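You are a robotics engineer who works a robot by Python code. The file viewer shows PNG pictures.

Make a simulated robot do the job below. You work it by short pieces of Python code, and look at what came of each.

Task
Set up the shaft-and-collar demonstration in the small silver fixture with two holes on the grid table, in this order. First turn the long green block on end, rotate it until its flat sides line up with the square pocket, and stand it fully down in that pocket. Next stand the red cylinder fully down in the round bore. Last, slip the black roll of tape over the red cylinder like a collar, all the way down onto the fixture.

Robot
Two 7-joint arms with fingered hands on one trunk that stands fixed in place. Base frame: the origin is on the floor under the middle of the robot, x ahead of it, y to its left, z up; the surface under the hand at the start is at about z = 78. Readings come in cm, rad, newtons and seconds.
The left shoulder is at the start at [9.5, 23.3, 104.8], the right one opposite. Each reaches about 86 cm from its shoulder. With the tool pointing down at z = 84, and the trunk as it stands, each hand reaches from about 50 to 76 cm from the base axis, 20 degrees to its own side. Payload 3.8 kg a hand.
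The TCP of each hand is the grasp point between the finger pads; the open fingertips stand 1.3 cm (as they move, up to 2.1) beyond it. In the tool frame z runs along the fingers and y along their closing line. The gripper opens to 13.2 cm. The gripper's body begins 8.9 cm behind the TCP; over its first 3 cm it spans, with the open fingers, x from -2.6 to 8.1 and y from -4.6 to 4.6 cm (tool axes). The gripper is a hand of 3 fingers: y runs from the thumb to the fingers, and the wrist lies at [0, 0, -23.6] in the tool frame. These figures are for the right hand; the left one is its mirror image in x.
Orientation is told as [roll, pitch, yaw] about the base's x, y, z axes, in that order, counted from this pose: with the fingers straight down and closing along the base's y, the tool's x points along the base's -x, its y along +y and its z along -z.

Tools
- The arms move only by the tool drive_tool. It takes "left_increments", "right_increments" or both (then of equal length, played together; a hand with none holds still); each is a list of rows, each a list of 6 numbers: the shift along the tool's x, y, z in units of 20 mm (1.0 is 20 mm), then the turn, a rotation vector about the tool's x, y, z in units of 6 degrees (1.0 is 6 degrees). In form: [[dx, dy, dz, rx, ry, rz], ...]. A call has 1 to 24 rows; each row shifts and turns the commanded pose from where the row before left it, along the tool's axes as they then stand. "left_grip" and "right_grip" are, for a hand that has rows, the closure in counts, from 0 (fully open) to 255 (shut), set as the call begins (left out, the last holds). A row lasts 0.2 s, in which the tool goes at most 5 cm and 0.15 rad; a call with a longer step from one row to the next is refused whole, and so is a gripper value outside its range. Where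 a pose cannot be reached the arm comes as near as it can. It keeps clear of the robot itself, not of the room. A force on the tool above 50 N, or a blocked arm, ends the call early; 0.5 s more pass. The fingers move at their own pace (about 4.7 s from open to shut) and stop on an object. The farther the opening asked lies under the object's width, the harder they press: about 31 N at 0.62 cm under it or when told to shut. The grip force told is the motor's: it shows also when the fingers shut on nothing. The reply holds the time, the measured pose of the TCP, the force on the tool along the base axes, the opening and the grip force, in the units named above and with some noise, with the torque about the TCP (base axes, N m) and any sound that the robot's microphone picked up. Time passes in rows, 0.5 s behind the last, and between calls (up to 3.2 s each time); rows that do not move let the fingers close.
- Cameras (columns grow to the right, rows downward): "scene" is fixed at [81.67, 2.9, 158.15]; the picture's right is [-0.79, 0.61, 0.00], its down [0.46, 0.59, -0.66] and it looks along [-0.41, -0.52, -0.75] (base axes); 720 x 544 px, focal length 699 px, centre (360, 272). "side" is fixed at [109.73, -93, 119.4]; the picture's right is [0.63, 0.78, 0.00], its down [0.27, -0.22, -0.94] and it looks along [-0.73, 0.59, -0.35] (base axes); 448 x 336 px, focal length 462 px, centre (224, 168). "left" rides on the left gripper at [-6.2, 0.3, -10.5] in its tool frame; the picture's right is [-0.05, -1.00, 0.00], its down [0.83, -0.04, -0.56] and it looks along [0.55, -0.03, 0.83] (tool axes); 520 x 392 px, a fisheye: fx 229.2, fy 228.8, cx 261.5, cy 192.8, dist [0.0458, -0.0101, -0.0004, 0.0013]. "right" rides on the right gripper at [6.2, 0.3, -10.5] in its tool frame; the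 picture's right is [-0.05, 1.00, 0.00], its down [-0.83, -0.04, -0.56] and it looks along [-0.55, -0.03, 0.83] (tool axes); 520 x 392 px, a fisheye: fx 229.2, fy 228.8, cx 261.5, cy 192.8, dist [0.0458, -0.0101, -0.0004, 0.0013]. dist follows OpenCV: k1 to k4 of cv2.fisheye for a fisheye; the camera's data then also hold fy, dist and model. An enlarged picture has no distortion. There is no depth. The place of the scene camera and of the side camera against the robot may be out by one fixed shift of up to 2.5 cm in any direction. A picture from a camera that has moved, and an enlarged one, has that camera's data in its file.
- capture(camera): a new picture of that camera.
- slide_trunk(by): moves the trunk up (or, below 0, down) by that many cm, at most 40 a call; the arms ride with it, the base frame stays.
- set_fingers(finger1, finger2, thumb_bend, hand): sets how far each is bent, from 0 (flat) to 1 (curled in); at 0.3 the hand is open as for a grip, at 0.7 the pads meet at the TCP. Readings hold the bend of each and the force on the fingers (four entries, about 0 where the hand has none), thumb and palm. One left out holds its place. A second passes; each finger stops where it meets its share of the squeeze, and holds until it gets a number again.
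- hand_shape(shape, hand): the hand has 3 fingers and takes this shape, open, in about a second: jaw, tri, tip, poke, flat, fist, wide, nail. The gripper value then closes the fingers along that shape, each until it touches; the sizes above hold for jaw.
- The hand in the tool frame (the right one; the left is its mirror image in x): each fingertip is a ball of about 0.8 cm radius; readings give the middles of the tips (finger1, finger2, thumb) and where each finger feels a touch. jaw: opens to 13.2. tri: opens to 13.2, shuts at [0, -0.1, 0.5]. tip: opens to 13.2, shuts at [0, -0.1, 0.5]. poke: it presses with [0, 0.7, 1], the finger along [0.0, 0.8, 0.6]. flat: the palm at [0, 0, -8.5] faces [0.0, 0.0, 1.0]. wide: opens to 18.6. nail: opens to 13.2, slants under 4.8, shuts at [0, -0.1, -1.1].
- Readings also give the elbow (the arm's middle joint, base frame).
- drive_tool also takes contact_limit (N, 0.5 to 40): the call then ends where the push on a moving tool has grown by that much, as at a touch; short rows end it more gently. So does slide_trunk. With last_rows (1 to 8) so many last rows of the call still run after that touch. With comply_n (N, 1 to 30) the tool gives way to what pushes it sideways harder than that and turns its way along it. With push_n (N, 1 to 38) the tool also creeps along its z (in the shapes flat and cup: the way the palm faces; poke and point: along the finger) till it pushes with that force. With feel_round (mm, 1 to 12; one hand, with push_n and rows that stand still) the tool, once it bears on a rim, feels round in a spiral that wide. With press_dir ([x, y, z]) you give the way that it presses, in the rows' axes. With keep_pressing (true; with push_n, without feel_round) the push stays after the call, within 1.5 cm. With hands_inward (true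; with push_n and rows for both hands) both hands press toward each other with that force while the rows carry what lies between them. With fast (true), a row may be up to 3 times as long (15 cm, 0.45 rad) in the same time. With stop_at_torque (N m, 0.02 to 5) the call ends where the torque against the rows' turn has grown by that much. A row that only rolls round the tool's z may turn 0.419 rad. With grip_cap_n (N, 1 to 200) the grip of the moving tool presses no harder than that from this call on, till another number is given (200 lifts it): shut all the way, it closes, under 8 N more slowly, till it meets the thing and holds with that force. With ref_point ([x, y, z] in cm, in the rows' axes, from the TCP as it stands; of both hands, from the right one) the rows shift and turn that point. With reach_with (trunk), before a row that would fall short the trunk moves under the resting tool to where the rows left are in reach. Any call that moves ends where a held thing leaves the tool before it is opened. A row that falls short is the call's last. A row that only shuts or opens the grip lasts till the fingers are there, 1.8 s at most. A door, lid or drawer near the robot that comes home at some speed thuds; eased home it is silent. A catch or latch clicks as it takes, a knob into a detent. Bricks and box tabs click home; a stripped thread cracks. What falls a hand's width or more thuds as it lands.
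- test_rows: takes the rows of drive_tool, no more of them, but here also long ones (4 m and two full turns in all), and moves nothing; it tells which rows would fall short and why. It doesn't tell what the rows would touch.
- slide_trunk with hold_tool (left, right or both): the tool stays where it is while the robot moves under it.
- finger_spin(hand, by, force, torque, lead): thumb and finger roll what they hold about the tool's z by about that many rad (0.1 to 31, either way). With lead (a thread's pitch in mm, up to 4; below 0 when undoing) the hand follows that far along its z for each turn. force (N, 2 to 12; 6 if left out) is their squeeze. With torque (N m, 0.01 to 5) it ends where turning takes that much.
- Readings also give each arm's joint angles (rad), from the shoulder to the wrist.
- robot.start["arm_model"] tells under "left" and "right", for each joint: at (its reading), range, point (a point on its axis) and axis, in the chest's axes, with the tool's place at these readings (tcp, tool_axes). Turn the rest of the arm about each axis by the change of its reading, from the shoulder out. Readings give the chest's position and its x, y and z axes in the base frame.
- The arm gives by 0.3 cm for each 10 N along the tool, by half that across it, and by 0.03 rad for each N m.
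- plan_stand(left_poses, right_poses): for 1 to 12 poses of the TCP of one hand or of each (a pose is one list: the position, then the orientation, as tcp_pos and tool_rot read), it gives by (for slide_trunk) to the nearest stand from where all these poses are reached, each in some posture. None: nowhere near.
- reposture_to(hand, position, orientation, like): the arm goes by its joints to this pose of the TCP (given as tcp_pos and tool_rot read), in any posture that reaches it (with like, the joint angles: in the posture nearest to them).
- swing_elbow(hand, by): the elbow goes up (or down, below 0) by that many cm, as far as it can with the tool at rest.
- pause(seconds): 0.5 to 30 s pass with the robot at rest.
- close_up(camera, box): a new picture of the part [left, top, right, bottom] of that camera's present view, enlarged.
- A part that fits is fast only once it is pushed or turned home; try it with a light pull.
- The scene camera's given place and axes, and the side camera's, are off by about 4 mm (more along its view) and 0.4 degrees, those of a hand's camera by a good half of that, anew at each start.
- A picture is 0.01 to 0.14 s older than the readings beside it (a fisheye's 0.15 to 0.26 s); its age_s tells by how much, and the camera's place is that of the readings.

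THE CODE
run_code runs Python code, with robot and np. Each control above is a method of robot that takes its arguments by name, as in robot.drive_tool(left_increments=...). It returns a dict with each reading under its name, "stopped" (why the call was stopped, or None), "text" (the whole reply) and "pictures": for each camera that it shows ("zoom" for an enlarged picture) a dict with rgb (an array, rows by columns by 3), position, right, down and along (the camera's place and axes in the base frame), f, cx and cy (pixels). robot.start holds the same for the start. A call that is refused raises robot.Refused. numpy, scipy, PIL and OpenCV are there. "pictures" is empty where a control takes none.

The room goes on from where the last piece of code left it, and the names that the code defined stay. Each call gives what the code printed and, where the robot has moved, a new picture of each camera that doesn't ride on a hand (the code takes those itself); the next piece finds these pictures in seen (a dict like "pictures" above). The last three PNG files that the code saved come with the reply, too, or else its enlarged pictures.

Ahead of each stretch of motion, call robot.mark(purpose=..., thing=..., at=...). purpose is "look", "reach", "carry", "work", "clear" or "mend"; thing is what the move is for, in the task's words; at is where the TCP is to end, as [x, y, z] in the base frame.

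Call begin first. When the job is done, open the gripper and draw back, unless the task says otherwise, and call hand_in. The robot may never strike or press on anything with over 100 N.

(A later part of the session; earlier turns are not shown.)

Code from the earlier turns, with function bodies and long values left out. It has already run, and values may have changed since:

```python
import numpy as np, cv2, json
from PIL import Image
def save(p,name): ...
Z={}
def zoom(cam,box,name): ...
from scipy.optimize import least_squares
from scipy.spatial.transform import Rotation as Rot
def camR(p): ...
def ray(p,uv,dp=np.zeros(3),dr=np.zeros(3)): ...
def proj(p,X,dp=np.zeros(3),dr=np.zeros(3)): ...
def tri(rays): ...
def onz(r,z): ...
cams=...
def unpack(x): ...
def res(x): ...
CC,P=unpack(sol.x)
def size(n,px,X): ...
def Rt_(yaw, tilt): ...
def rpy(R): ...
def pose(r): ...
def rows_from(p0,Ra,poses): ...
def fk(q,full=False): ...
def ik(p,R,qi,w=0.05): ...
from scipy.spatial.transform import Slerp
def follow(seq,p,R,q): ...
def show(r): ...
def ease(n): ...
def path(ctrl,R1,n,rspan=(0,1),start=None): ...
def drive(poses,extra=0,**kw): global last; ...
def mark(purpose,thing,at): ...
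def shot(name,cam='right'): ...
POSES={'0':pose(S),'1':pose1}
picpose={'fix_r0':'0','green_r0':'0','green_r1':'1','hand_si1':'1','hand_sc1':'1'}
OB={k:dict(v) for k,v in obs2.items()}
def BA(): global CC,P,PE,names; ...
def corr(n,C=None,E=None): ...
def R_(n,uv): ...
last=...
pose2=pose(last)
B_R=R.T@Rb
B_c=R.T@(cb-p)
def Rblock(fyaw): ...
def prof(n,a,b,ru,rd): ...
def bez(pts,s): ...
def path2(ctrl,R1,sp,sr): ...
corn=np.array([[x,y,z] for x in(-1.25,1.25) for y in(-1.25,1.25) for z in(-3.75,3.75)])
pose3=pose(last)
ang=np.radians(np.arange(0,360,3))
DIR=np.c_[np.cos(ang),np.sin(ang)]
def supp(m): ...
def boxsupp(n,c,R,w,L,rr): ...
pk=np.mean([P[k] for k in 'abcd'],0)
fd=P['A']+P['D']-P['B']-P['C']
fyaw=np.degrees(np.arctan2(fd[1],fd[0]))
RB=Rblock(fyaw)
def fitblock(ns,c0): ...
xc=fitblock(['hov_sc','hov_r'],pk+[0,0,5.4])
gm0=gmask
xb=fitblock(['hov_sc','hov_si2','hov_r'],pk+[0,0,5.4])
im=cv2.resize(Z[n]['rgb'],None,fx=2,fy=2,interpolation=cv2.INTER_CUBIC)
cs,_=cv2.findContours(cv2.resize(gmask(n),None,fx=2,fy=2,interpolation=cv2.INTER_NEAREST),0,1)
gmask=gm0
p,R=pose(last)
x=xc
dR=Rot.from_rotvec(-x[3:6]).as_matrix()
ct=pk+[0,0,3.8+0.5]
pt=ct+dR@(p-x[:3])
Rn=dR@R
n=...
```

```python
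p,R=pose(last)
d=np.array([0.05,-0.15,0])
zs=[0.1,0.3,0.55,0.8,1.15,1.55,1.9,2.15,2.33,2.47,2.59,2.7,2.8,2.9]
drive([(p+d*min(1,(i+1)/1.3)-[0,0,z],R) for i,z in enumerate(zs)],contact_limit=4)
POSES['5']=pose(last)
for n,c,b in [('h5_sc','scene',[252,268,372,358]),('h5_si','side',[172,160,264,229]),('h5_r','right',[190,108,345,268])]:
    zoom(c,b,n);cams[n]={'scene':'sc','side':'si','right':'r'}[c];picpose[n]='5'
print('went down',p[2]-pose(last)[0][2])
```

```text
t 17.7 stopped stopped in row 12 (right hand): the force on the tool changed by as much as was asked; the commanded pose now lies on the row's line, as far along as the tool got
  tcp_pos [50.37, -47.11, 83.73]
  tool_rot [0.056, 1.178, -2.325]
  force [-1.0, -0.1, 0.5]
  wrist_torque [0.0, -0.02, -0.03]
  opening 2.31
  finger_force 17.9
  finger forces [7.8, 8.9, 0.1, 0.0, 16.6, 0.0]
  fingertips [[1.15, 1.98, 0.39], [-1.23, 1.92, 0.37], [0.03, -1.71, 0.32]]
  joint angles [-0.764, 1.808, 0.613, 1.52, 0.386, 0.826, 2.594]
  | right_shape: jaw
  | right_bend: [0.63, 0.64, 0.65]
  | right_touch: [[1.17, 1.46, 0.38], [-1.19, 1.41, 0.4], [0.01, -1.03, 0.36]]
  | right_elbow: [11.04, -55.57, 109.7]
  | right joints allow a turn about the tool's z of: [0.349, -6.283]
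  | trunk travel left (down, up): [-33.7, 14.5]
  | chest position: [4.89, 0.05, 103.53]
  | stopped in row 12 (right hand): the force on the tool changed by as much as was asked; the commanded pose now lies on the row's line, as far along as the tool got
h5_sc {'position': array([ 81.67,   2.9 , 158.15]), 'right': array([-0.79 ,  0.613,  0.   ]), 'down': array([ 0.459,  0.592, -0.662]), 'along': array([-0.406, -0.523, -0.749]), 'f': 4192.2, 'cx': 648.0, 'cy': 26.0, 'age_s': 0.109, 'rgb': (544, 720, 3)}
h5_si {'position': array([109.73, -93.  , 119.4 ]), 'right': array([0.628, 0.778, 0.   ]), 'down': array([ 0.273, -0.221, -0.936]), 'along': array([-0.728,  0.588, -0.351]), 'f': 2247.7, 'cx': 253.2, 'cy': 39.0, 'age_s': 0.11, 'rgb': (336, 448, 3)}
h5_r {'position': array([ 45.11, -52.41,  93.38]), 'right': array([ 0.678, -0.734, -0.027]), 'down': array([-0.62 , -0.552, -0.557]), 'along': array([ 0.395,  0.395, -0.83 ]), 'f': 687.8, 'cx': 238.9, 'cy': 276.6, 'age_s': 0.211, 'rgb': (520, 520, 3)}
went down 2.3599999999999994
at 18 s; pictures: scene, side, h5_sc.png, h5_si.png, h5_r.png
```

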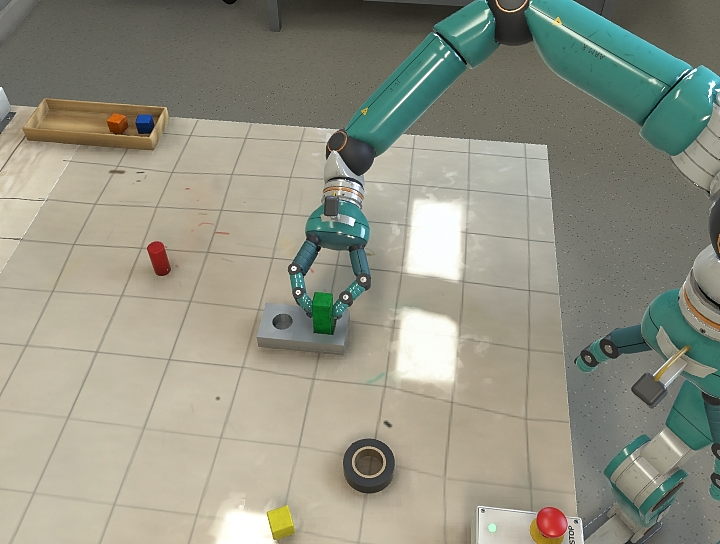

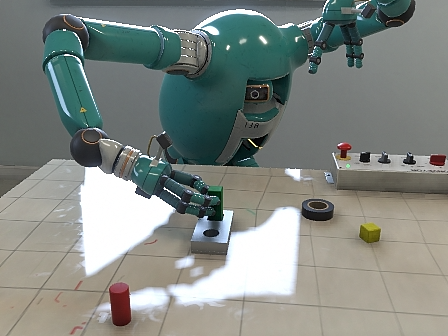

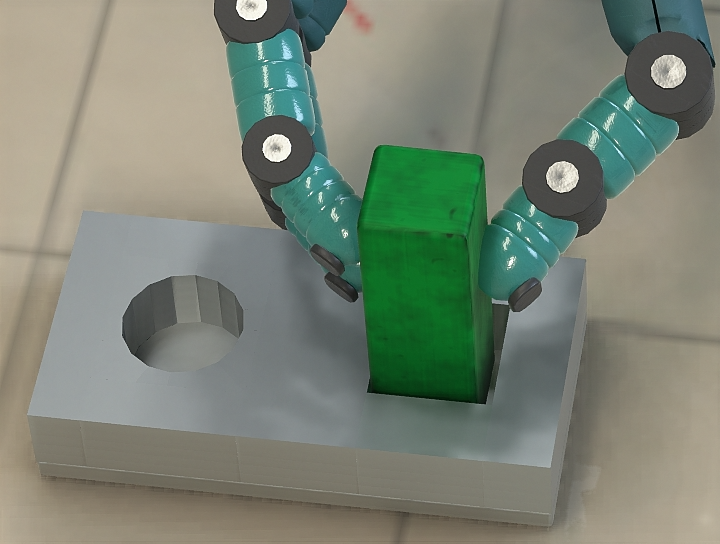

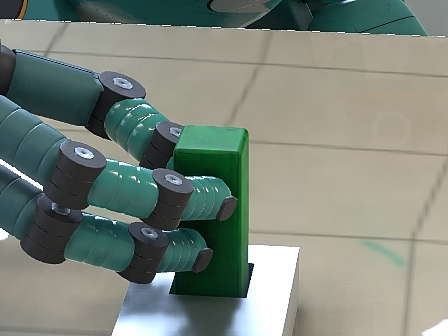

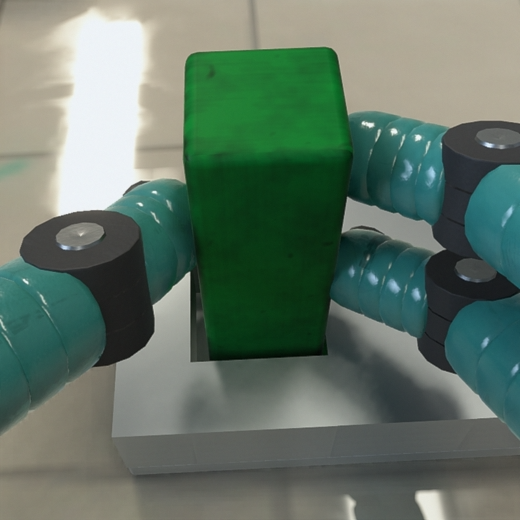

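```python
def rmask(n):
    im=cv2.GaussianBlur(Z[n]['rgb'],(3,3),0).astype(float);r,g_,b=im[...,0],im[...,1],im[...,2]
    m=((r>1.55*g_+3)&(r>1.2*b)&(r>20)).astype(np.uint8)
    m=cv2.morphologyEx(m,cv2.MORPH_OPEN,np.ones((7,7),np.uint8))
    k,l,st,_=cv2.connectedComponentsWithStats(m);return np.isin(l,[i for i in range(1,k) if st[i,4]>0.08*st[1:,4].max()]).astype(np.uint8)
th=np.radians(np.arange(0,360,4))
def cylsupp(n,c,R,d,L,rr):
    pts=c+np.array([[(d/2-rr)*np.cos(t),(d/2-rr)*np.sin(t),z*(L/2-rr)] for t in th for z in(-1,1)])@R.T
    uv=proj(Z[n],pts,*corr(n));dep=(pts-Z[n]['position'])@Z[n]['along']
    return (uv@DIR.T+(rr*Z[n]['f']/dep)[:,None]).max(0)
def fitcyl(ns,c0,dims=None):
    sp={n:supp(rmask(n)) for n in ns}
    f=lambda x:np.concatenate([cylsupp(n,x[:3],Rot.from_rotvec([x[3],x[4],0]).as_matrix(),*(x[5:8] if dims is None else dims))-sp[n] for n in ns])
    s=least_squares(f,np.r_[c0,0,0,[2.5,5,0.1] if dims is None else []],loss='soft_l1');print(ns,s.x[:3],np.degrees(s.x[3:5]),s.x[5:],'rms',s.fun.reshape(len(ns),-1).std(1));return s.x
xr=fitcyl(['red_sc','red_si'],[63.3,-72,80.5])
for t in (0,15,25):
    print(t,robot.plan_stand(right_poses=[[float(v) for v in np.r_[xr[0],xr[1],82.1,rpy(Rt_(-43,t))]]])['text'][:300])
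def handpts(op):
    y=op/2+0.8;L=[]
    for x,sg in((1.2,1),(-1.2,1),(0,-1)):
        ch=np.array([[x,sg*y,0.5],[x,sg*(y*0.85+1.5),-1.2],[x,sg*(y*0.4+3.8),-3.8],[x,sg*3.2,-8.9]])
        for a,b in zip(ch[:-1],ch[1:]):
            for t in(0,0.33,0.66):L.append(np.r_[a+(b-a)*t,0.85 if a[2]>0 else 1.1])
    for x in(-1.8,0,1.8):
        for yy in(-3.6,-1.8,0,1.8,3.6):L.append([x,yy,-9.5,1])
    L+=[[6.2,0.3,-11,2.2],[4,0,-12,1.5],[0,0,-16,4.5],[0,0,-23.6,4.5]]
    return np.array(L)
def clear(a,B,op):
    hp=handpts(op);W=a+hp[:,:3]@B.T
    q=np.abs((W-(pk+[0.15,0,2.0]))@RB)-[1.25,1.25,3.8];dg=np.linalg.norm(np.maximum(q,0),axis=1)-hp[:,3]
    q=np.c_[np.linalg.norm(W[:,:2]-xr[:2],axis=1)-1.25,W[:,2]-xr[2]-2.5];dc=np.linalg.norm(np.maximum(q,0),axis=1)-hp[:,3]
    return round(dg.min(),2),round(dc.min(),2),round((W[:,2]-hp[:,3]).min(),2)
ZT=77.97
Rc=Rt_(-43,36)
pc=np.array([xr[0],xr[1],ZT+3.7])-Rc@np.array([0,0.1,0.5])
prec=pc+np.array([-1.5,1.4,3.2])
p,R=pose(last)
back=p-R[:,2]*4.0+[0,0,0.7]
pl0=path([back],R,4)
sl=Slerp([0,1],Rot.from_matrix([R,Rc]))
pl=path2([p-R[:,2]*9+[0,0,2],p+[-4,-12,11],prec+[-3,3,5],prec],Rc,prof(24,0,24,2,6),prof(24,3,24,4,5))
rows=rows_from(p,R,pl)
for (a,B),rw in zip(pl,rows): print(a,clear(a,B,5.4),round(np.linalg.norm(rw[:3])*2,2),round(np.radians(np.linalg.norm(rw[3:])*6),3))
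print(robot.test_rows(right_increments=rows)['text'])
print(robot.test_rows(right_increments=rows_from(p,R,pl[1::2]+[(pc,Rc),(pc+[0,0,2],Rc),(pc+[-1,1,6],Rc)]))['text'])
```

```text
['red_sc', 'red_si'] [ 63.19  -72.261  80.508] [ 0.456 -0.057] [ 2.411  4.987 -0.051] rms [0.636 2.845]
0 by: None
15 by: None
25 by: None
[ 50.075 -47.396  84.002] (np.float64(1.1), np.float64(19.86), np.float64(81.93)) 0.49 0.0
[ 49.282 -48.261  84.815] (np.float64(1.16), np.float64(19.68), np.float64(82.74)) 1.43 0.0
[ 48.441 -49.434  85.874] (np.float64(1.96), np.float64(19.44), np.float64(83.8)) 1.79 0.0
[ 47.848 -50.631  86.883] (np.float64(2.81), np.float64(19.15), np.float64(84.85)) 1.67 0.017
[ 47.5   -51.856  87.818] (np.float64(3.83), np.float64(18.78), np.float64(85.89)) 1.58 0.051
[ 47.393 -53.107  88.658] (np.float64(4.97), np.float64(18.37), np.float64(86.92)) 1.51 0.085
[ 47.518 -54.384  89.387] (np.float64(6.12), np.float64(17.93), np.float64(87.65)) 1.48 0.119
[ 47.863 -55.684  89.99 ] (np.float64(7.17), np.float64(17.33), np.float64(87.98)) 1.47 0.136
[ 48.413 -57.001  90.456] (np.float64(8.11), np.float64(16.63), np.float64(88.22)) 1.5 0.136
[ 49.151 -58.332  90.777] (np.float64(9.15), np.float64(15.86), np.float64(88.35)) 1.56 0.136
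[ 50.056 -59.669  90.948] (np.float64(10.31), np.float64(14.95), np.float64(88.37)) 1.62 0.136
[ 51.103 -61.002  90.965] (np.float64(11.61), np.float64(13.76), np.float64(88.29)) 1.7 0.136
[ 52.266 -62.323  90.829] (np.float64(13.04), np.float64(12.51), np.float64(88.11)) 1.76 0.136
[ 53.513 -63.619  90.544] (np.float64(14.57), np.float64(11.21), np.float64(87.83)) 1.82 0.136
[ 54.812 -64.877  90.116] (np.float64(15.75), np.float64(9.88), np.float64(87.45)) 1.86 0.136
[ 56.125 -66.084  89.555] (np.float64(15.68), np.float64(8.55), np.float64(86.99)) 1.87 0.136
[ 57.413 -67.223  88.872] (np.float64(14.95), np.float64(7.24), np.float64(86.46)) 1.85 0.136
[ 58.633 -68.277  88.083] (np.float64(14.26), np.float64(5.97), np.float64(85.86)) 1.79 0.136
[ 59.652 -69.152  87.282] (np.float64(13.63), np.float64(4.87), np.float64(85.29)) 1.56 0.136
[ 60.388 -69.793  86.582] (np.float64(13.16), np.float64(3.97), np.float64(84.84)) 1.2 0.123
[ 60.884 -70.238  86.018] (np.float64(12.88), np.float64(3.28), np.float64(84.38)) 0.87 0.095
[ 61.192 -70.524  85.607] (np.float64(12.75), np.float64(2.87), np.float64(83.79)) 0.59 0.068
[ 61.355 -70.683  85.358] (np.float64(12.69), np.float64(2.66), np.float64(83.43)) 0.34 0.041
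[ 61.406 -70.733  85.275] (np.float64(12.68), np.float64(2.59), np.float64(83.31)) 0.11 0.014
every row is in reach
right fingertips at the last pose, as now bent (base frame): [[62.3, -68.8, 84.2], [63.7, -70.2, 85.6], [60.5, -72.2, 84.9]]
every row is in reach
right fingertips at the last pose, as now bent (base frame): [[62.8, -69.2, 87.0], [64.1, -70.6, 88.4], [60.9, -72.6, 87.8]]
at 18 s; pictures: scene, side
```

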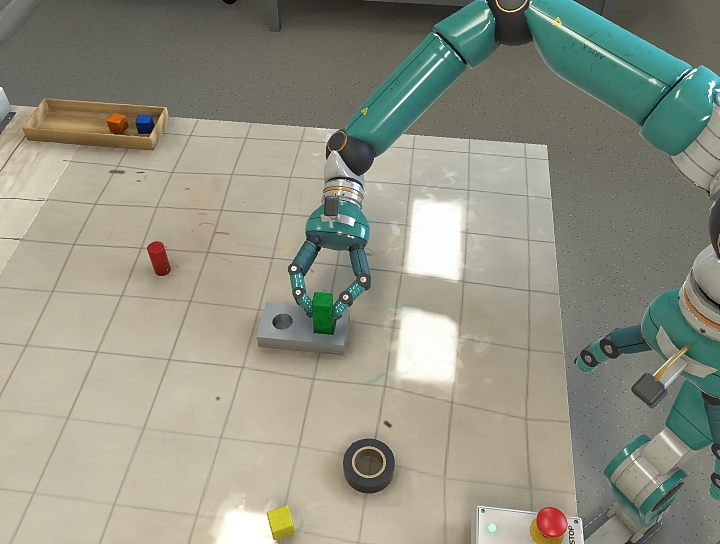

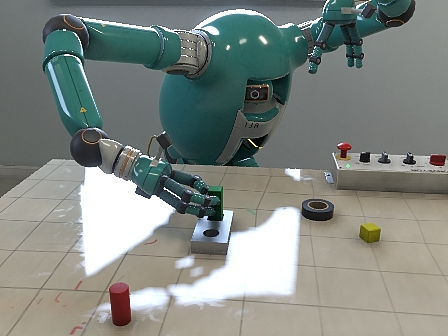

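```python
mark('clear','long green block',p)
last=robot.drive_tool(right_increments=[[0]*6],right_grip=150);print(last['right_opening'],last['right_finger forces'],last['stopped'])
if last['right_opening']>4.5:
    mark('reach','red cylinder',prec)
    drive(pl)
    POSES['6']=pose(last);read6=last
    def zs3(tag,key,boxes):
        for c,b in boxes.items():
            n=tag+'_'+{'scene':'sc','side':'si','right':'r'}[c]
            Z[n]=robot.close_up(camera=c,box=b)['pictures']['zoom'];save(Z[n],n+'.png');cams[n]=n.split('_')[-1];picpose[n]=key
    zs3('c6','6',{'scene':[110,193,230,283],'side':[68,240,188,330],'right':[180,100,345,260]})
```

```text
5.41 [0.1, 0.0, 0.0, 0.0, 0.0, 0.0] None
t 24.2 stopped None
  tcp_pos [61.45, -70.61, 85.36]
  tool_rot [0.005, -0.634, -0.744]
  force [0.0, 0.3, -0.5]
  wrist_torque [0.0, 0.04, -0.02]
  opening 5.44
  finger_force 0.0
  finger forces [0.0, 0.1, 0.0, 0.0, 0.0, 0.0]
  fingertips [[1.25, 3.37, 0.52], [-1.25, 3.52, 0.57], [-0.04, -3.51, 0.42]]
  joint angles [-0.85, 2.3, 0.738, 0.862, -1.136, 0.681, 2.15]
  | right_shape: jaw
  | right_bend: [0.54, 0.54, 0.53]
  | right_elbow: [25.0, -49.01, 111.83]
  | right joints allow a turn about the tool's z of: [0.873, -5.061]
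  | trunk travel left (down, up): [-33.7, 14.5]
  | chest position: [4.89, 0.04, 103.53]
at 24 s; pictures: scene, side, c6_sc.png, c6_si.png, c6_r.png
```

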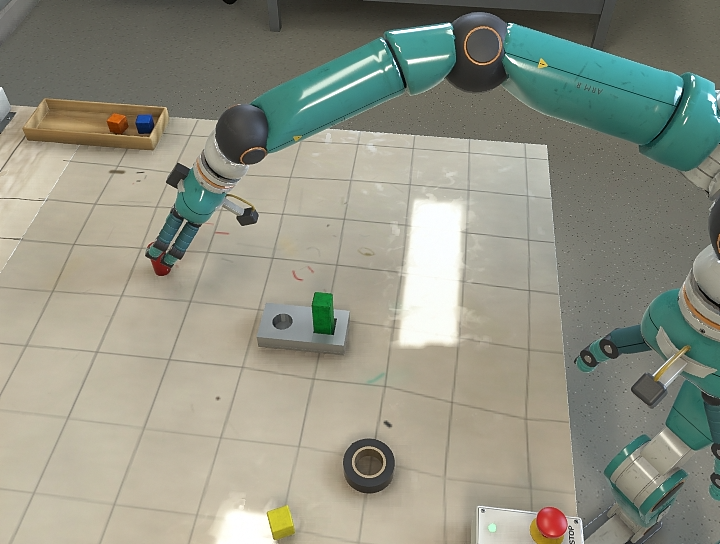

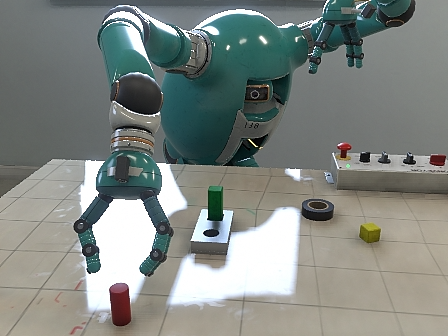

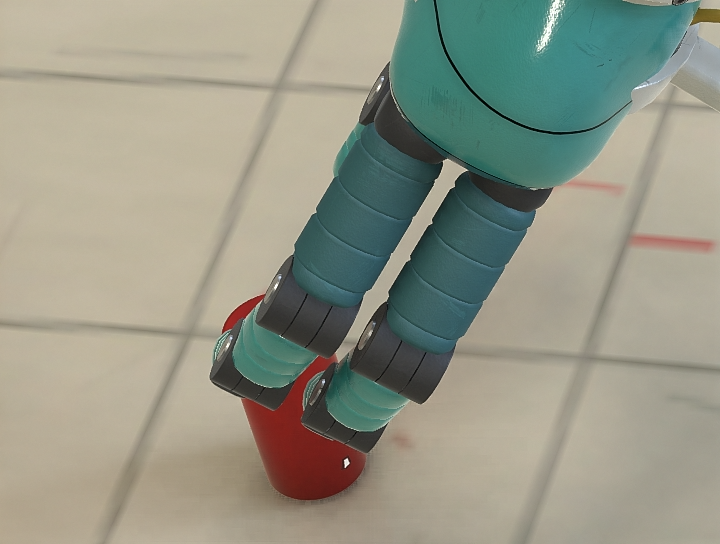

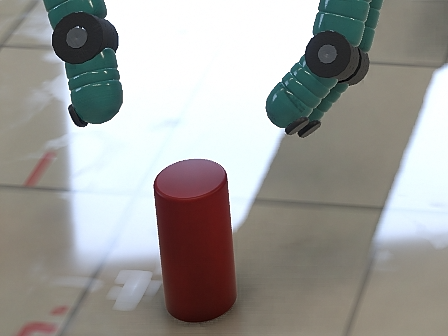

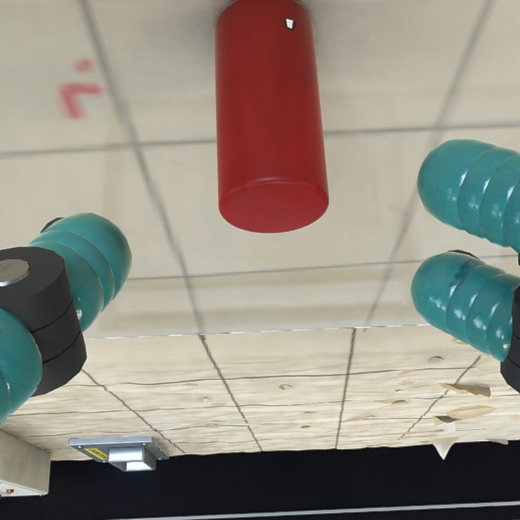

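```python
zs3('c6b','6',{'right':[195,70,330,200]})
p,R=POSES['6'];tips=p+np.array(read6['right_fingertips'])@R.T
print(proj(Z['c6_si'],tips,*corr('c6_si')),proj(Z['c6_r'],tips,*corr('c6_r')))
rm0=rmask
def rmask(n):
    im=cv2.GaussianBlur(Z[n]['rgb'],(3,3),0).astype(float);r,g_,b=im[...,0],im[...,1],im[...,2]
    m=((r>1.38*g_+2)&(r>1.08*b)&(r>20)&(b>0.8*g_)).astype(np.uint8)
    m=cv2.morphologyEx(m,cv2.MORPH_OPEN,cv2.getStructuringElement(cv2.MORPH_ELLIPSE,(5,5)))
    k,l,st,_=cv2.connectedComponentsWithStats(m);return np.isin(l,[i for i in range(1,k) if st[i,4]>0.12*st[1:,4].max()]).astype(np.uint8)
fitcyl(['red_sc','red_si'],xr[:3]);fitcyl(['red_sc','c6_si'],xr[:3]);fitcyl(['red_sc','c6b_r'],xr[:3]);xr2=fitcyl(['red_sc','c6_si','c6b_r'],xr[:3]);fitcyl(['c6b_r'],xr[:3],[2.5,5.0,0.1])
print(tri([R_('red_sc',(406,343)),R_('c6_r',(289.5,23.5))]))
print(tri([R_('red_sc',(553,107)),R_('c6_r',(84,66))]))
```

```text
[[304.853 104.51 ]
 [294.034 101.769]
 [105.458  93.076]] [[463.54  177.243]
 [455.406 293.769]
 [ 91.636 260.468]]
['red_sc', 'red_si'] [ 63.174 -72.248  80.551] [0.048 0.264] [ 2.453  4.846 -0.116] rms [3.293 1.176]
['red_sc', 'c6_si'] [ 63.168 -72.267  80.537] [0.563 0.196] [ 2.422  4.508 -0.331] rms [3.244 1.682]
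['red_sc', 'c6b_r'] [ 63.161 -72.232  80.517] [-0.412  0.62 ] [ 2.424  4.832 -0.226] rms [3.693 1.06 ]
['red_sc', 'c6_si', 'c6b_r'] [ 63.158 -72.234  80.517] [0.343 1.116] [ 2.438  4.872 -0.138] rms [3.631 2.072 1.117]
['c6b_r'] [ 62.962 -72.033  80.673] [-0.241  0.691] [] rms [0.933]
(array([ 62.775, -71.075,  78.761]), [0.035, 0.035])
(array([ 57.452, -71.148,  83.347]), [0.393, 0.393])
at 24 s; pictures: c6b_r.png
```

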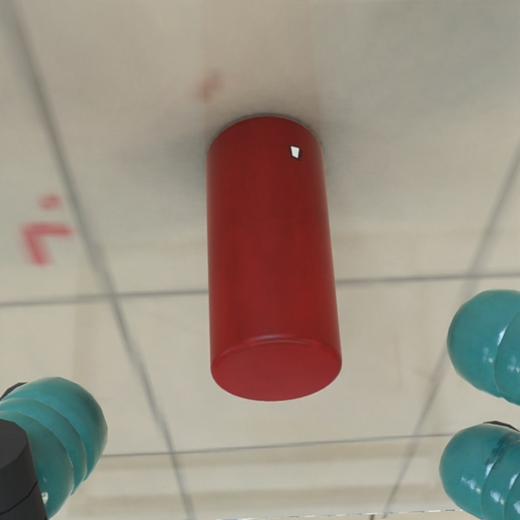

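```python
xr[:3]=[63.17,-72.24,80.52]
pc=np.array([xr[0],xr[1],ZT+3.7])-Rc@np.array([0,0.12,0.5])
mark('reach','red cylinder',pc)
r=drive(path([pc],Rc,7),right_grip=178)
print('err',Rc.T@(pose(last)[0]-pc))
POSES['7']=pose(last)
zs3('c7','7',{'scene':[110,203,230,293],'side':[68,240,188,330],'right':[195,90,340,230]})
```

```text
t 25.9 stopped None
  tcp_pos [62.8, -72.15, 81.9]
  tool_rot [0.003, -0.621, -0.754]
  force [0.1, 0.4, 1.0]
  wrist_torque [-0.01, 0.02, -0.01]
  opening 4.0
  finger_force 0.0
  finger forces [0.0, 0.0, 0.1, 0.1, 0.1, 0.0]
  fingertips [[1.21, 2.76, 0.46], [-1.17, 2.78, 0.47], [0.04, -2.95, 0.38]]
  joint angles [-1.136, 2.438, 0.869, 0.553, -0.873, 0.688, 1.934]
  | right_shape: jaw
  | right_bend: [0.58, 0.58, 0.58]
  | right_elbow: [28.31, -47.18, 107.15]
  | right joints allow a turn about the tool's z of: [1.047, -4.887]
  | trunk travel left (down, up): [-33.7, 14.5]
  | chest position: [4.91, 0.03, 103.53]
err [ 0.133 -0.067  0.119]
at 26 s; pictures: scene, side, c7_sc.png, c7_si.png, c7_r.png
```

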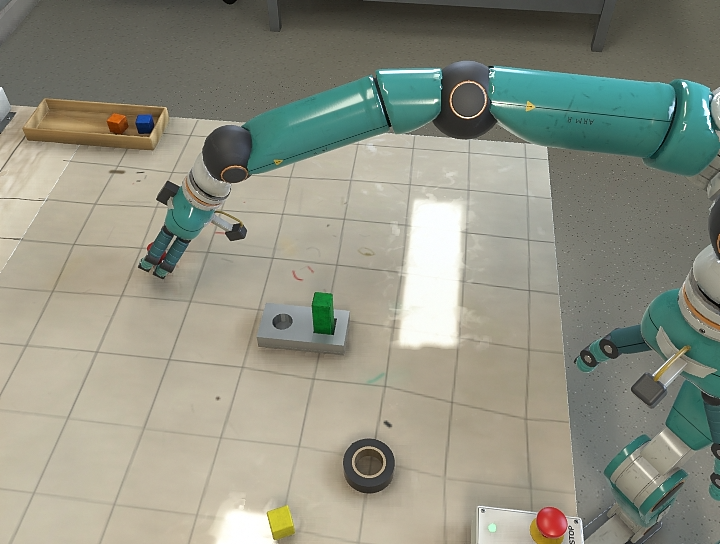

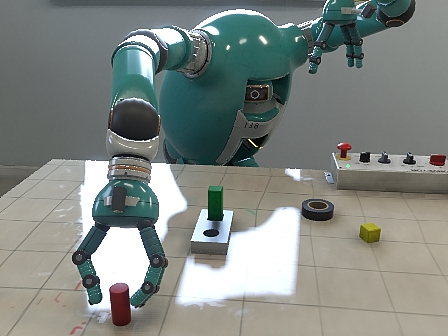

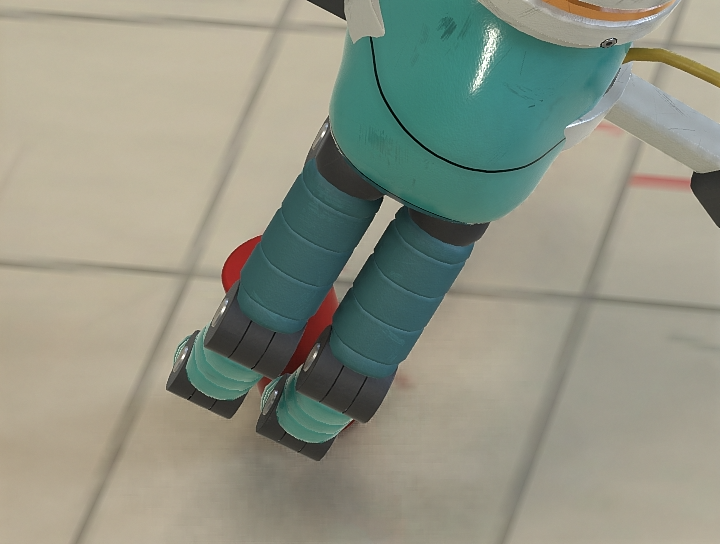

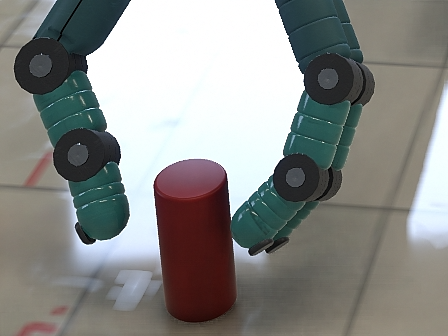

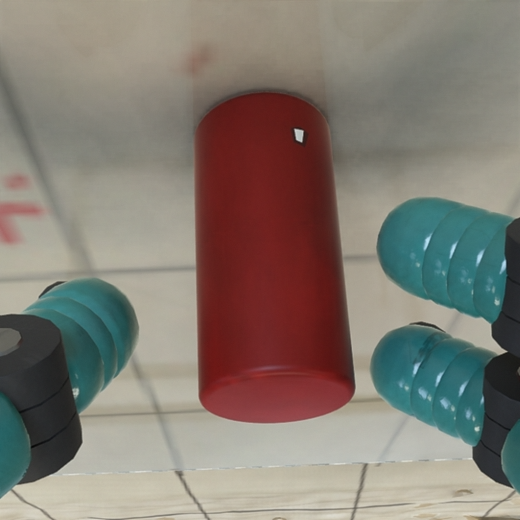

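```python
p,R=pose(last)
drive([(p+R[:,1]*0.15+[0,0,0.1],R)],extra=5,right_grip=255,grip_cap_n=12)
POSES['8']=pose(last);read8=last
zs3('c8','8',{'scene':[110,203,230,293],'side':[68,240,188,330],'right':[195,90,340,230]})
```

```text
t 27.4 stopped None
  tcp_pos [62.91, -72.07, 82.04]
  tool_rot [0.003, -0.621, -0.756]
  force [0.8, 0.0, 0.3]
  wrist_torque [0.01, 0.03, 0.03]
  opening 1.84
  finger_force 12.5
  finger forces [5.8, 4.0, 0.0, 0.0, 9.8, 0.0]
  fingertips [[1.19, 1.82, 0.5], [-1.12, 1.59, 0.47], [0.01, -1.72, 0.42]]
  joint angles [-1.129, 2.438, 0.864, 0.559, -0.878, 0.688, 1.941]
  | right_mean force: [-0.11, 0.01, 0.22]
  | right_shape: jaw
  | right_bend: [0.64, 0.66, 0.65]
  | right_touch: [[0.93, 1.28, 0.59], [-0.98, 1.13, 0.31], [0.03, -1.09, 0.39]]
  | right_elbow: [28.28, -46.87, 107.3]
  | right joints allow a turn about the tool's z of: [1.047, -4.887]
  | trunk travel left (down, up): [-33.7, 14.5]
  | chest position: [4.89, 0.04, 103.53]
at 27 s; pictures: scene, side, c8_sc.png, c8_si.png, c8_r.png
```

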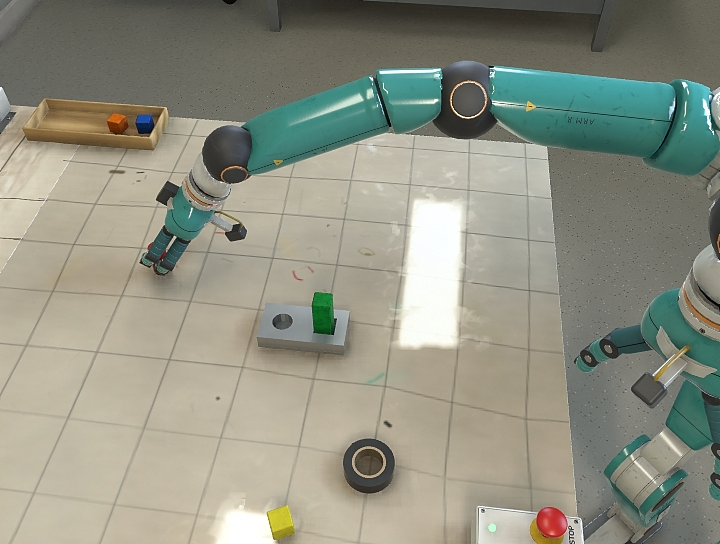

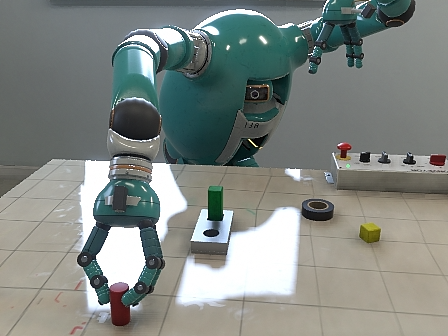

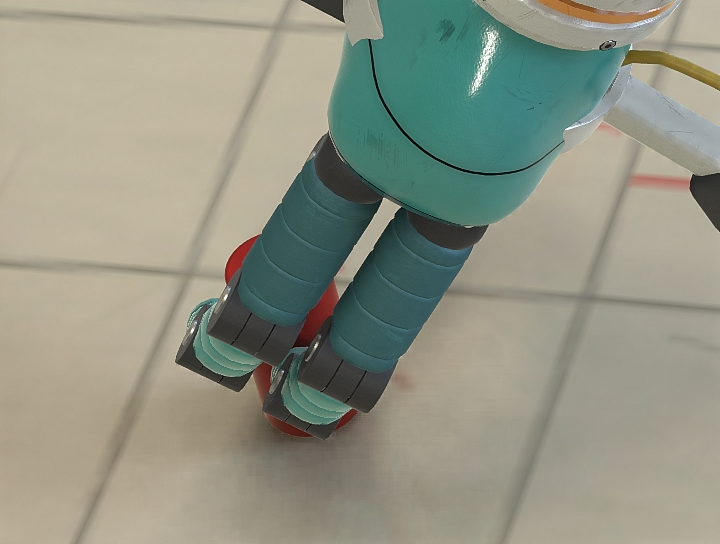

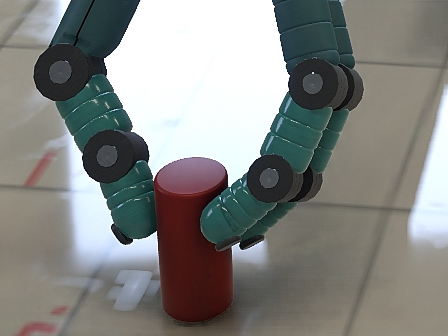

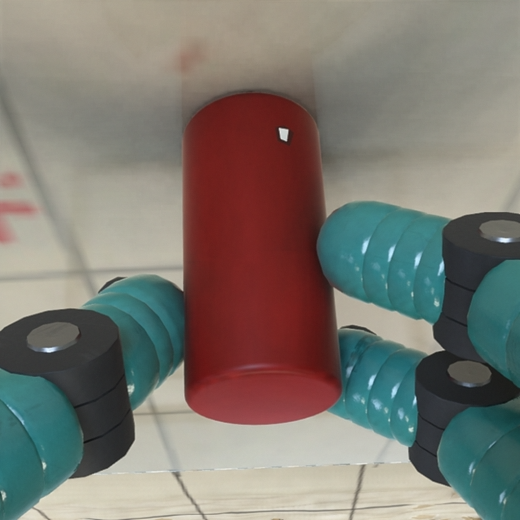

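```python
H,e=tri([R_('fix_sc',(225,239.5)),R_('fix_si',(216.5,180.5)),R_('fix_r0',(195.5,337))]);print(H,e,np.linalg.norm(H-pk))
p,R=pose(last)
C_c=R.T@(xr[:3]-p);C_a=R.T@np.array([0,0,1.])
Rc2=Rot.from_euler('z',fyaw-np.degrees(last['right_tool_rot'][2]),degrees=True).as_matrix()@R
ph=H+[0,0,2.53+1.5]-Rc2@C_c
pl=path2([p+[-0.5,0.5,6.5],ph+[1,-1.5,6],ph],Rc2,prof(16,0,16,3,5),prof(16,2,16,3,3))
rows=rows_from(p,R,pl)
for (a,B),rw in zip(pl,rows): print(a,clear(a,B,1.9)[::2],round(np.linalg.norm(rw[:3])*2,2))
dn=[(ph-[0,0,z],Rc2) for z in (1,2,3,3.5)]
for a,B in dn: print(a,clear(a,B,1.9)[::2],clear(a,B,5)[::2])
print(robot.test_rows(right_increments=rows_from(p,R,pl+dn))['text'])
```

```text
[ 55.121 -51.122  80.338] [0.008, 0.006, 0.006] 6.015215050218865
[ 62.886 -72.038  82.309] (np.float64(13.67), np.float64(80.36)) 0.27
[ 62.773 -71.82   83.093] (np.float64(13.53), np.float64(81.14)) 0.82
[ 62.462 -71.08   84.318] (np.float64(12.98), np.float64(82.37)) 1.46
[ 61.915 -69.66   85.636] (np.float64(11.91), np.float64(83.69)) 2.01
[ 61.218 -67.779  86.769] (np.float64(10.54), np.float64(84.82)) 2.3
[ 60.409 -65.561  87.696] (np.float64(9.08), np.float64(85.75)) 2.54
[ 59.529 -63.135  88.394] (np.float64(7.73), np.float64(86.44)) 2.67
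[ 58.619 -60.624  88.843] (np.float64(6.73), np.float64(86.89)) 2.71
[ 57.719 -58.156  89.021] (np.float64(6.24), np.float64(87.07)) 2.63
[ 56.868 -55.856  88.906] (np.float64(5.95), np.float64(86.96)) 2.46
[ 56.108 -53.849  88.477] (np.float64(5.03), np.float64(86.53)) 2.19
[ 55.534 -52.398  87.804] (np.float64(3.6), np.float64(85.85)) 1.7
[ 55.18  -51.564  87.083] (np.float64(2.69), np.float64(85.13)) 1.16
[ 54.984 -51.152  86.457] (np.float64(2.22), np.float64(84.51)) 0.77
[ 54.892 -50.985  86.036] (np.float64(2.04), np.float64(84.09)) 0.46
[ 54.866 -50.944  85.888] (np.float64(1.99), np.float64(83.94)) 0.16
[ 54.866 -50.944  84.888] (np.float64(1.9), np.float64(82.94)) (np.float64(2.73), np.float64(82.94))
[ 54.866 -50.944  83.888] (np.float64(1.9), np.float64(81.94)) (np.float64(2.32), np.float64(81.94))
[ 54.866 -50.944  82.888] (np.float64(1.6), np.float64(80.94)) (np.float64(1.97), np.float64(80.94))
[ 54.866 -50.944  82.388] (np.float64(1.51), np.float64(80.44)) (np.float64(1.69), np.float64(80.44))
right hand would fall short: row 13, 17, 19 (row 13: joint 7 at its end (1 is at the shoulder); short by 0.7 cm and 0.0 rad; another posture of the arm reaches the last pose; with reach_with the robot looks for a place from which the rows are in reach)
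right fingertips at the last pose, as now bent (base frame): [[55.8, -49.3, 81.2], [57.1, -50.8, 82.6], [54.0, -52.4, 82.0]]
at 27 s; pictures: scene, side
```

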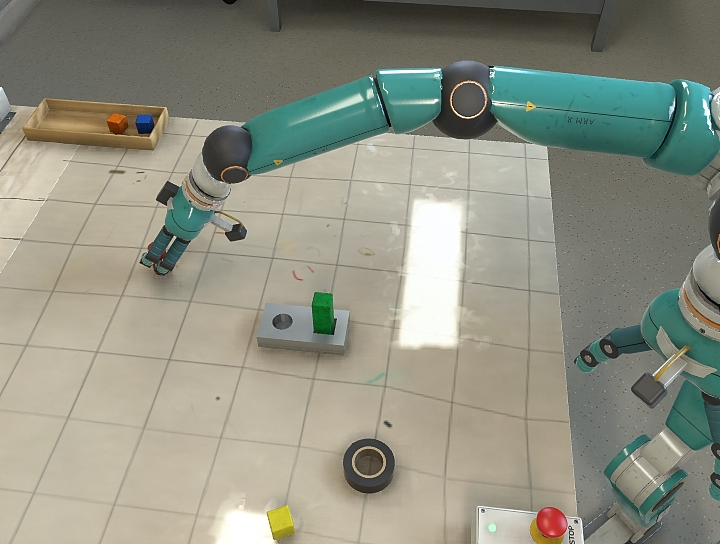

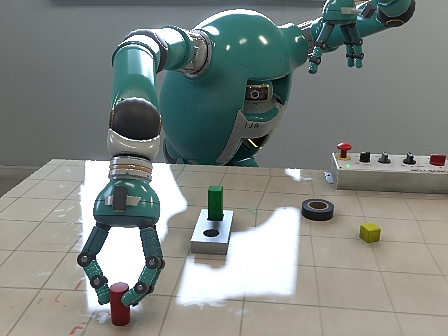

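```python
for yw in (-42,-40,-38,-36,-34,-32,-28):
    Rc2=Rot.from_euler('z',yw-np.degrees(last['right_tool_rot'][2]),degrees=True).as_matrix()@R
    ph=H+[0,0,2.53+1.5]-Rc2@C_c
    pl=path2([p+[-0.5,0.5,6.5],ph+[1,-1.5,6],ph],Rc2,prof(16,0,16,3,5),prof(16,1,12,3,3))
    dn=[(ph-[0,0,z],Rc2) for z in (0.7,1.4,2.1,2.8,3.5)]
    print(yw,min(clear(a,B,1.9)[0] for a,B in pl+dn),robot.test_rows(right_increments=rows_from(p,R,pl+dn))['text'].split('\n')[0][:150])
    q=np.array(last['right_joint angles'])
    for a,B in (pl+dn)[::2]: q,e=ik(a,B,q)
    print('    ',q,round(e,2))
```

```text
-42 1.28 right hand would fall short: row 19 (row 19: joint 1, 7 at its end (1 is at the shoulder); short by 0.9 cm and 0.017 rad; another posture of the arm r
     [-1.152  2.042  1.452  1.774 -2.015  1.09   3.002] 1.19
-40 1.12 right hand would fall short: row 21 (row 21: joint 1, 7 at its end (1 is at the shoulder); short by 0.8 cm and 0.017 rad; another posture of the arm r
     [-1.152  2.029  1.441  1.796 -2.037  1.067  3.002] 0.67
-38 0.96 every row is in reach
     [-1.152  2.018  1.43   1.817 -2.058  1.043  3.002] 0.15
-36 0.8 every row is in reach
     [-0.708  2.02   0.957  1.837 -2.021  0.979  3.   ] 0.0
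-34 0.62 every row is in reach
     [-0.671  2.008  0.918  1.841 -2.015  0.954  2.96 ] 0.0
-32 0.44 every row is in reach
     [-0.628  1.996  0.873  1.845 -2.008  0.929  2.919] 0.0
-28 0.07 every row is in reach
     [-0.495  1.973  0.739  1.852 -1.986  0.881  2.831] 0.0
at 27 s; pictures: scene, side
```

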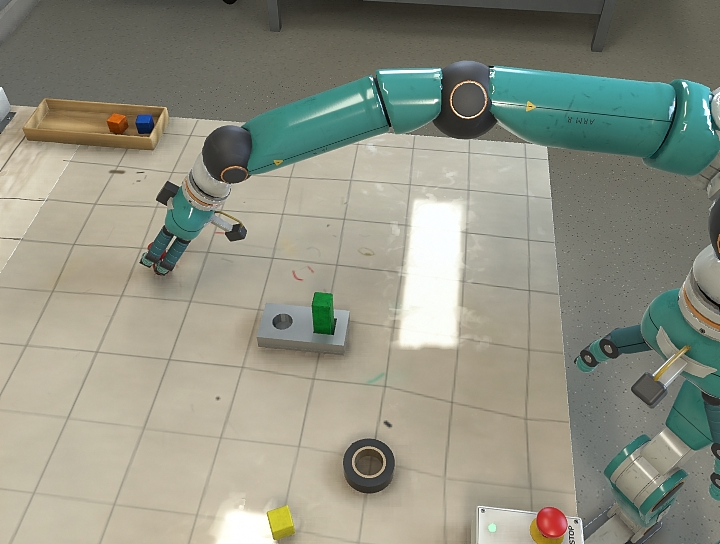

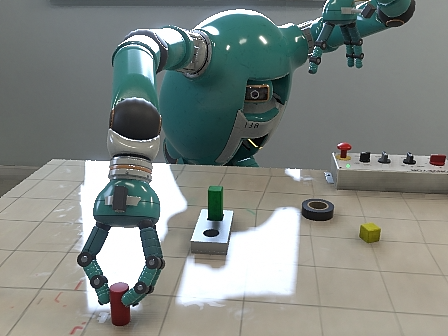

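```python
Rc2=Rot.from_euler('z',-35-np.degrees(last['right_tool_rot'][2]),degrees=True).as_matrix()@R
ph=H+[0,0,2.53+1.5]-Rc2@C_c
pl=path2([p+[-0.5,0.5,6.5],ph+[1,-1.5,6],ph],Rc2,prof(16,0,16,3,5),prof(16,1,12,3,3))
mark('carry','red cylinder',ph)
drive(pl)
POSES['9']=pose(last);read9=last
zs3('c9','9',{'scene':[240,262,360,352],'side':[170,188,258,254],'right':[190,65,345,230]})
```

```text
t 30.8 stopped None
  tcp_pos [54.91, -51.2, 85.87]
  tool_rot [-0.005, -0.622, -0.608]
  force [-0.3, -0.3, -0.4]
  wrist_torque [-0.01, -0.02, -0.01]
  opening 1.81
  finger_force 12.0
  finger forces [6.5, 4.4, 0.0, 0.1, 10.7, 0.1]
  fingertips [[1.19, 1.82, 0.5], [-1.17, 1.49, 0.48], [0.01, -1.72, 0.42]]
  joint angles [-0.305, 2.002, 0.653, 1.848, -1.923, 1.035, 2.901]
  | right_shape: jaw
  | right_bend: [0.64, 0.66, 0.65]
  | right_touch: [[1.03, 1.19, 0.57], [-0.85, 1.13, 0.32], [0.01, -1.05, 0.41]]
  | right_elbow: [16.84, -53.06, 113.17]
  | right joints allow a turn about the tool's z of: [0.0, -5.934]
  | trunk travel left (down, up): [-33.7, 14.5]
  | chest position: [4.9, 0.04, 103.53]
at 31 s; pictures: scene, side, c9_sc.png, c9_si.png, c9_r.png
```

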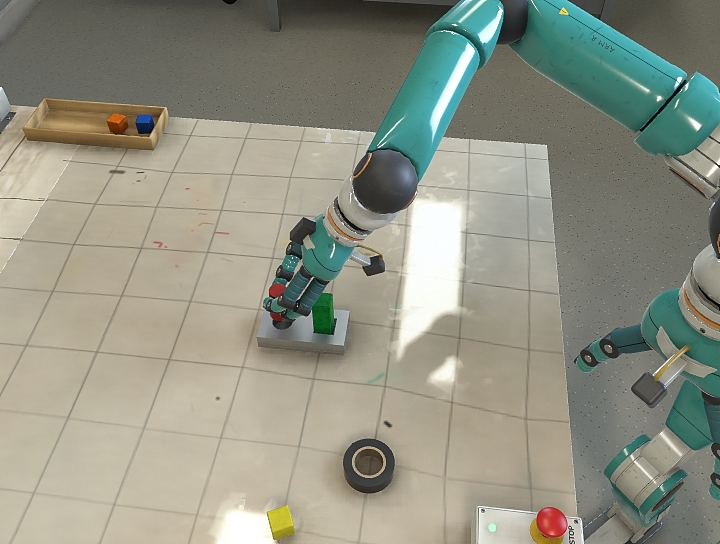

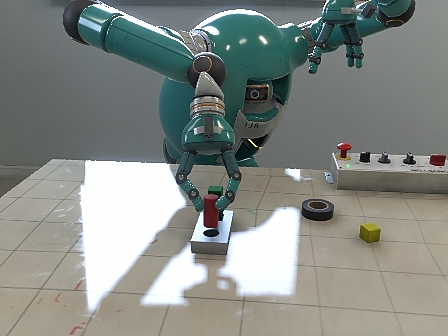

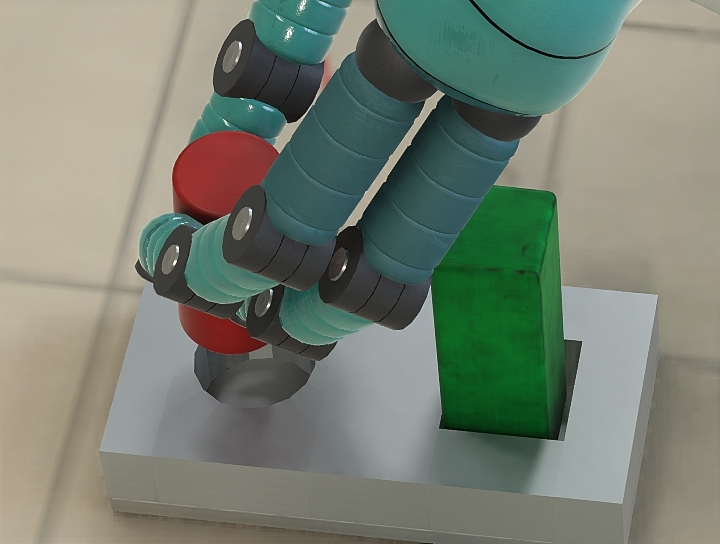

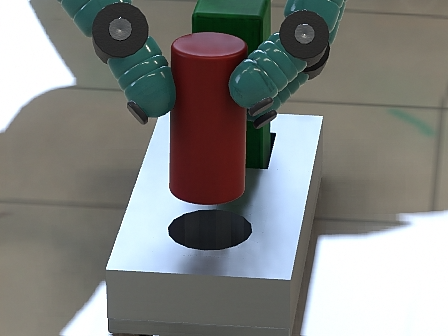

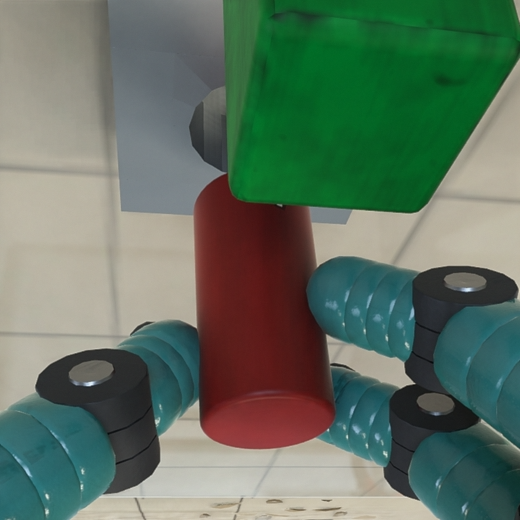

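```python
def rmask(n):
    im=Z[n]['rgb'].astype(float);im=cv2.GaussianBlur(im,(3,3),0);r,g_,b=im[...,0],im[...,1],im[...,2]
    m=((r>1.35*g_+3)&(r>1.08*b)&(r>20)&(b>0.8*g_)).astype(np.uint8)
    m=cv2.morphologyEx(m,cv2.MORPH_OPEN,cv2.getStructuringElement(cv2.MORPH_ELLIPSE,(5,5)))
    k,l,st,_=cv2.connectedComponentsWithStats(m);return np.isin(l,[i for i in range(1,k) if st[i,4]>0.12*st[1:,4].max()]).astype(np.uint8)
def hullpts(m):
    cs,_=cv2.findContours(m,0,1);c=np.concatenate(cs)[:,0];h=cv2.convexHull(c)
    keep=[cv2.pointPolygonTest(h,(float(a),float(b)),True)<0.9 for a,b in c];return c[keep]+0.5
ang=np.radians(np.arange(0,360,0.5));DIR=np.c_[np.cos(ang),np.sin(ang)]
def fitcyl2(ns,c0,dims=None,draw=False):
    hp={n:hullpts(rmask(n)) for n in ns}
    def f(x): return [((hp[n]@DIR.T)-cylsupp(n,x[:3],Rot.from_rotvec([x[3],x[4],0]).as_matrix(),*(list(x[5:7])+[0.1] if dims is None else dims))).max(1)+0.5 for n in ns]
    s=least_squares(lambda x:np.concatenate(f(x)),np.r_[c0,0,0,[2.45,5.05] if dims is None else []],loss='cauchy',f_scale=1.5)
    a=Rot.from_rotvec([s.x[3],s.x[4],0]).apply([0,0,1])
    print(ns,'c',s.x[:3]-H,'bottom',s.x[:3]-a*2.53-H,'lean',np.degrees(s.x[3:5]),s.x[5:],'mad',[round(np.median(np.abs(v)),2) for v in f(s.x)])
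    if draw:
        for n in ns:
            im=Z[n]['rgb'].copy();Rr=Rot.from_rotvec([s.x[3],s.x[4],0]).as_matrix()
            for z in(-2.5,2.5):
                for u in proj(Z[n],s.x[:3]+np.c_[1.22*np.cos(th),1.22*np.sin(th),z+0*th]@Rr.T,*corr(n))[::2]: cv2.circle(im,(int(u[0]),int(u[1])),0,(255,255,0),-1)
            for u in proj(Z[n],np.r_[H+np.c_[1.41*np.cos(th),1.41*np.sin(th),0*th],[P[k] for k in 'AABBCCDD']],*corr(n))[::2]: cv2.circle(im,(int(u[0]),int(u[1])),1,(0,255,255),-1)
            Image.fromarray(im).save('ov_'+n+'.png')
    return s.x
c0=POSES['9'][0]+POSES['9'][1]@C_c;print(c0-H)
y1=fitcyl2(['c9_sc','c9_si'],c0);y2=fitcyl2(['c9_sc','c9_si','c9_r'],c0,draw=True)
```

```text
[ 0.066 -0.219  4.012]
['c9_sc', 'c9_si'] c [ 0.115 -0.117  4.206] bottom [ 0.233 -0.245  1.682] lean [-2.915 -2.68 ] [2.451 5.114] mad [np.float64(0.31), np.float64(0.38)]
['c9_sc', 'c9_si', 'c9_r'] c [ 0.129 -0.1    4.211] bottom [ 0.253 -0.206  1.687] lean [-2.418 -2.803] [2.419 5.13 ] mad [np.float64(0.42), np.float64(0.91), np.float64(2.46)]
at 31 s; pictures: ov_c9_sc.png, ov_c9_si.png, ov_c9_r.png
```

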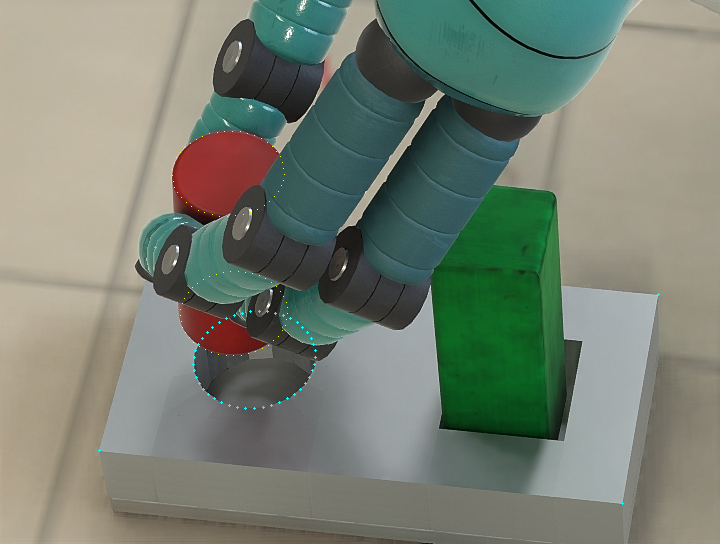

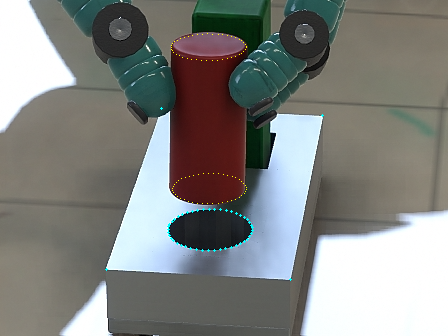

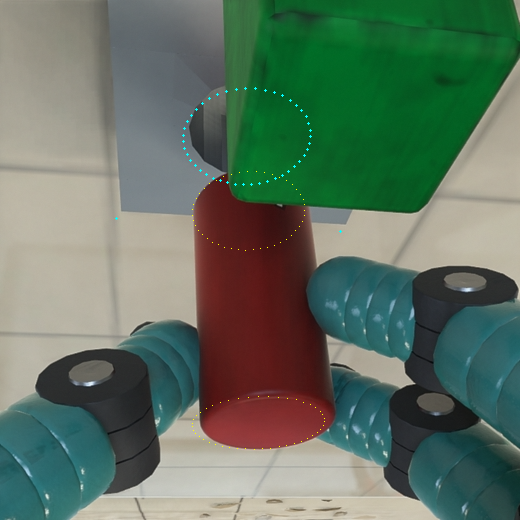

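```python
p,R=pose(last)
x=y1;dR=Rot.from_rotvec([-x[3],-x[4],0]).as_matrix()
ct=H+[0,0,2.55+0.5]
pt=ct+dR@(p-x[:3]);Rn=dR@R
print(pt,rpy(Rn),clear(pt,Rn,1.8),clear(pt-[0,0,2.3],Rn,1.8))
mark('carry','red cylinder',pt-[0,0,2.3])
drive(path([pt+[0,0,0.5],pt],Rn,5))
POSES['10']=pose(last)
zs3('c10','10',{'scene':[240,262,360,352],'side':[170,188,258,254],'right':[170,65,365,290]})
y3=fitcyl2(['c10_sc','c10_si'],ct)
```

```text
[ 54.858 -51.151  84.728] [ 0.013 -0.554 -0.618] (np.float64(1.23), np.float64(19.49), np.float64(82.84)) (np.float64(0.66), np.float64(19.4), np.float64(80.54))
t 31.9 stopped None
  tcp_pos [54.99, -51.13, 84.79]
  tool_rot [0.014, -0.561, -0.619]
  force [-0.1, -0.3, -0.8]
  wrist_torque [-0.02, -0.02, -0.01]
  opening 1.81
  finger_force 11.5
  finger forces [6.5, 4.4, 0.1, 0.0, 10.7, 0.0]
  fingertips [[1.19, 1.82, 0.5], [-1.17, 1.49, 0.48], [0.01, -1.72, 0.42]]
  joint angles [-0.326, 2.025, 0.639, 1.799, -1.829, 0.995, 2.847]
  | right_shape: jaw
  | right_bend: [0.64, 0.66, 0.65]
  | right_touch: [[1.01, 1.25, 0.65], [-0.89, 1.05, 0.3], [-0.02, -1.1, 0.5]]
  | right_elbow: [17.45, -52.88, 113.56]
  | right joints allow a turn about the tool's z of: [0.175, -5.76]
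  | trunk travel left (down, up): [-33.7, 14.5]
  | chest position: [4.9, 0.04, 103.53]
['c10_sc', 'c10_si'] c [-0.066 -0.027  3.017] bottom [-0.064 -0.05   0.487] lean [-0.524 -0.049] [2.441 5.213] mad [np.float64(0.33), np.float64(0.29)]
at 32 s; pictures: scene, side, c10_sc.png, c10_si.png, c10_r.png
```

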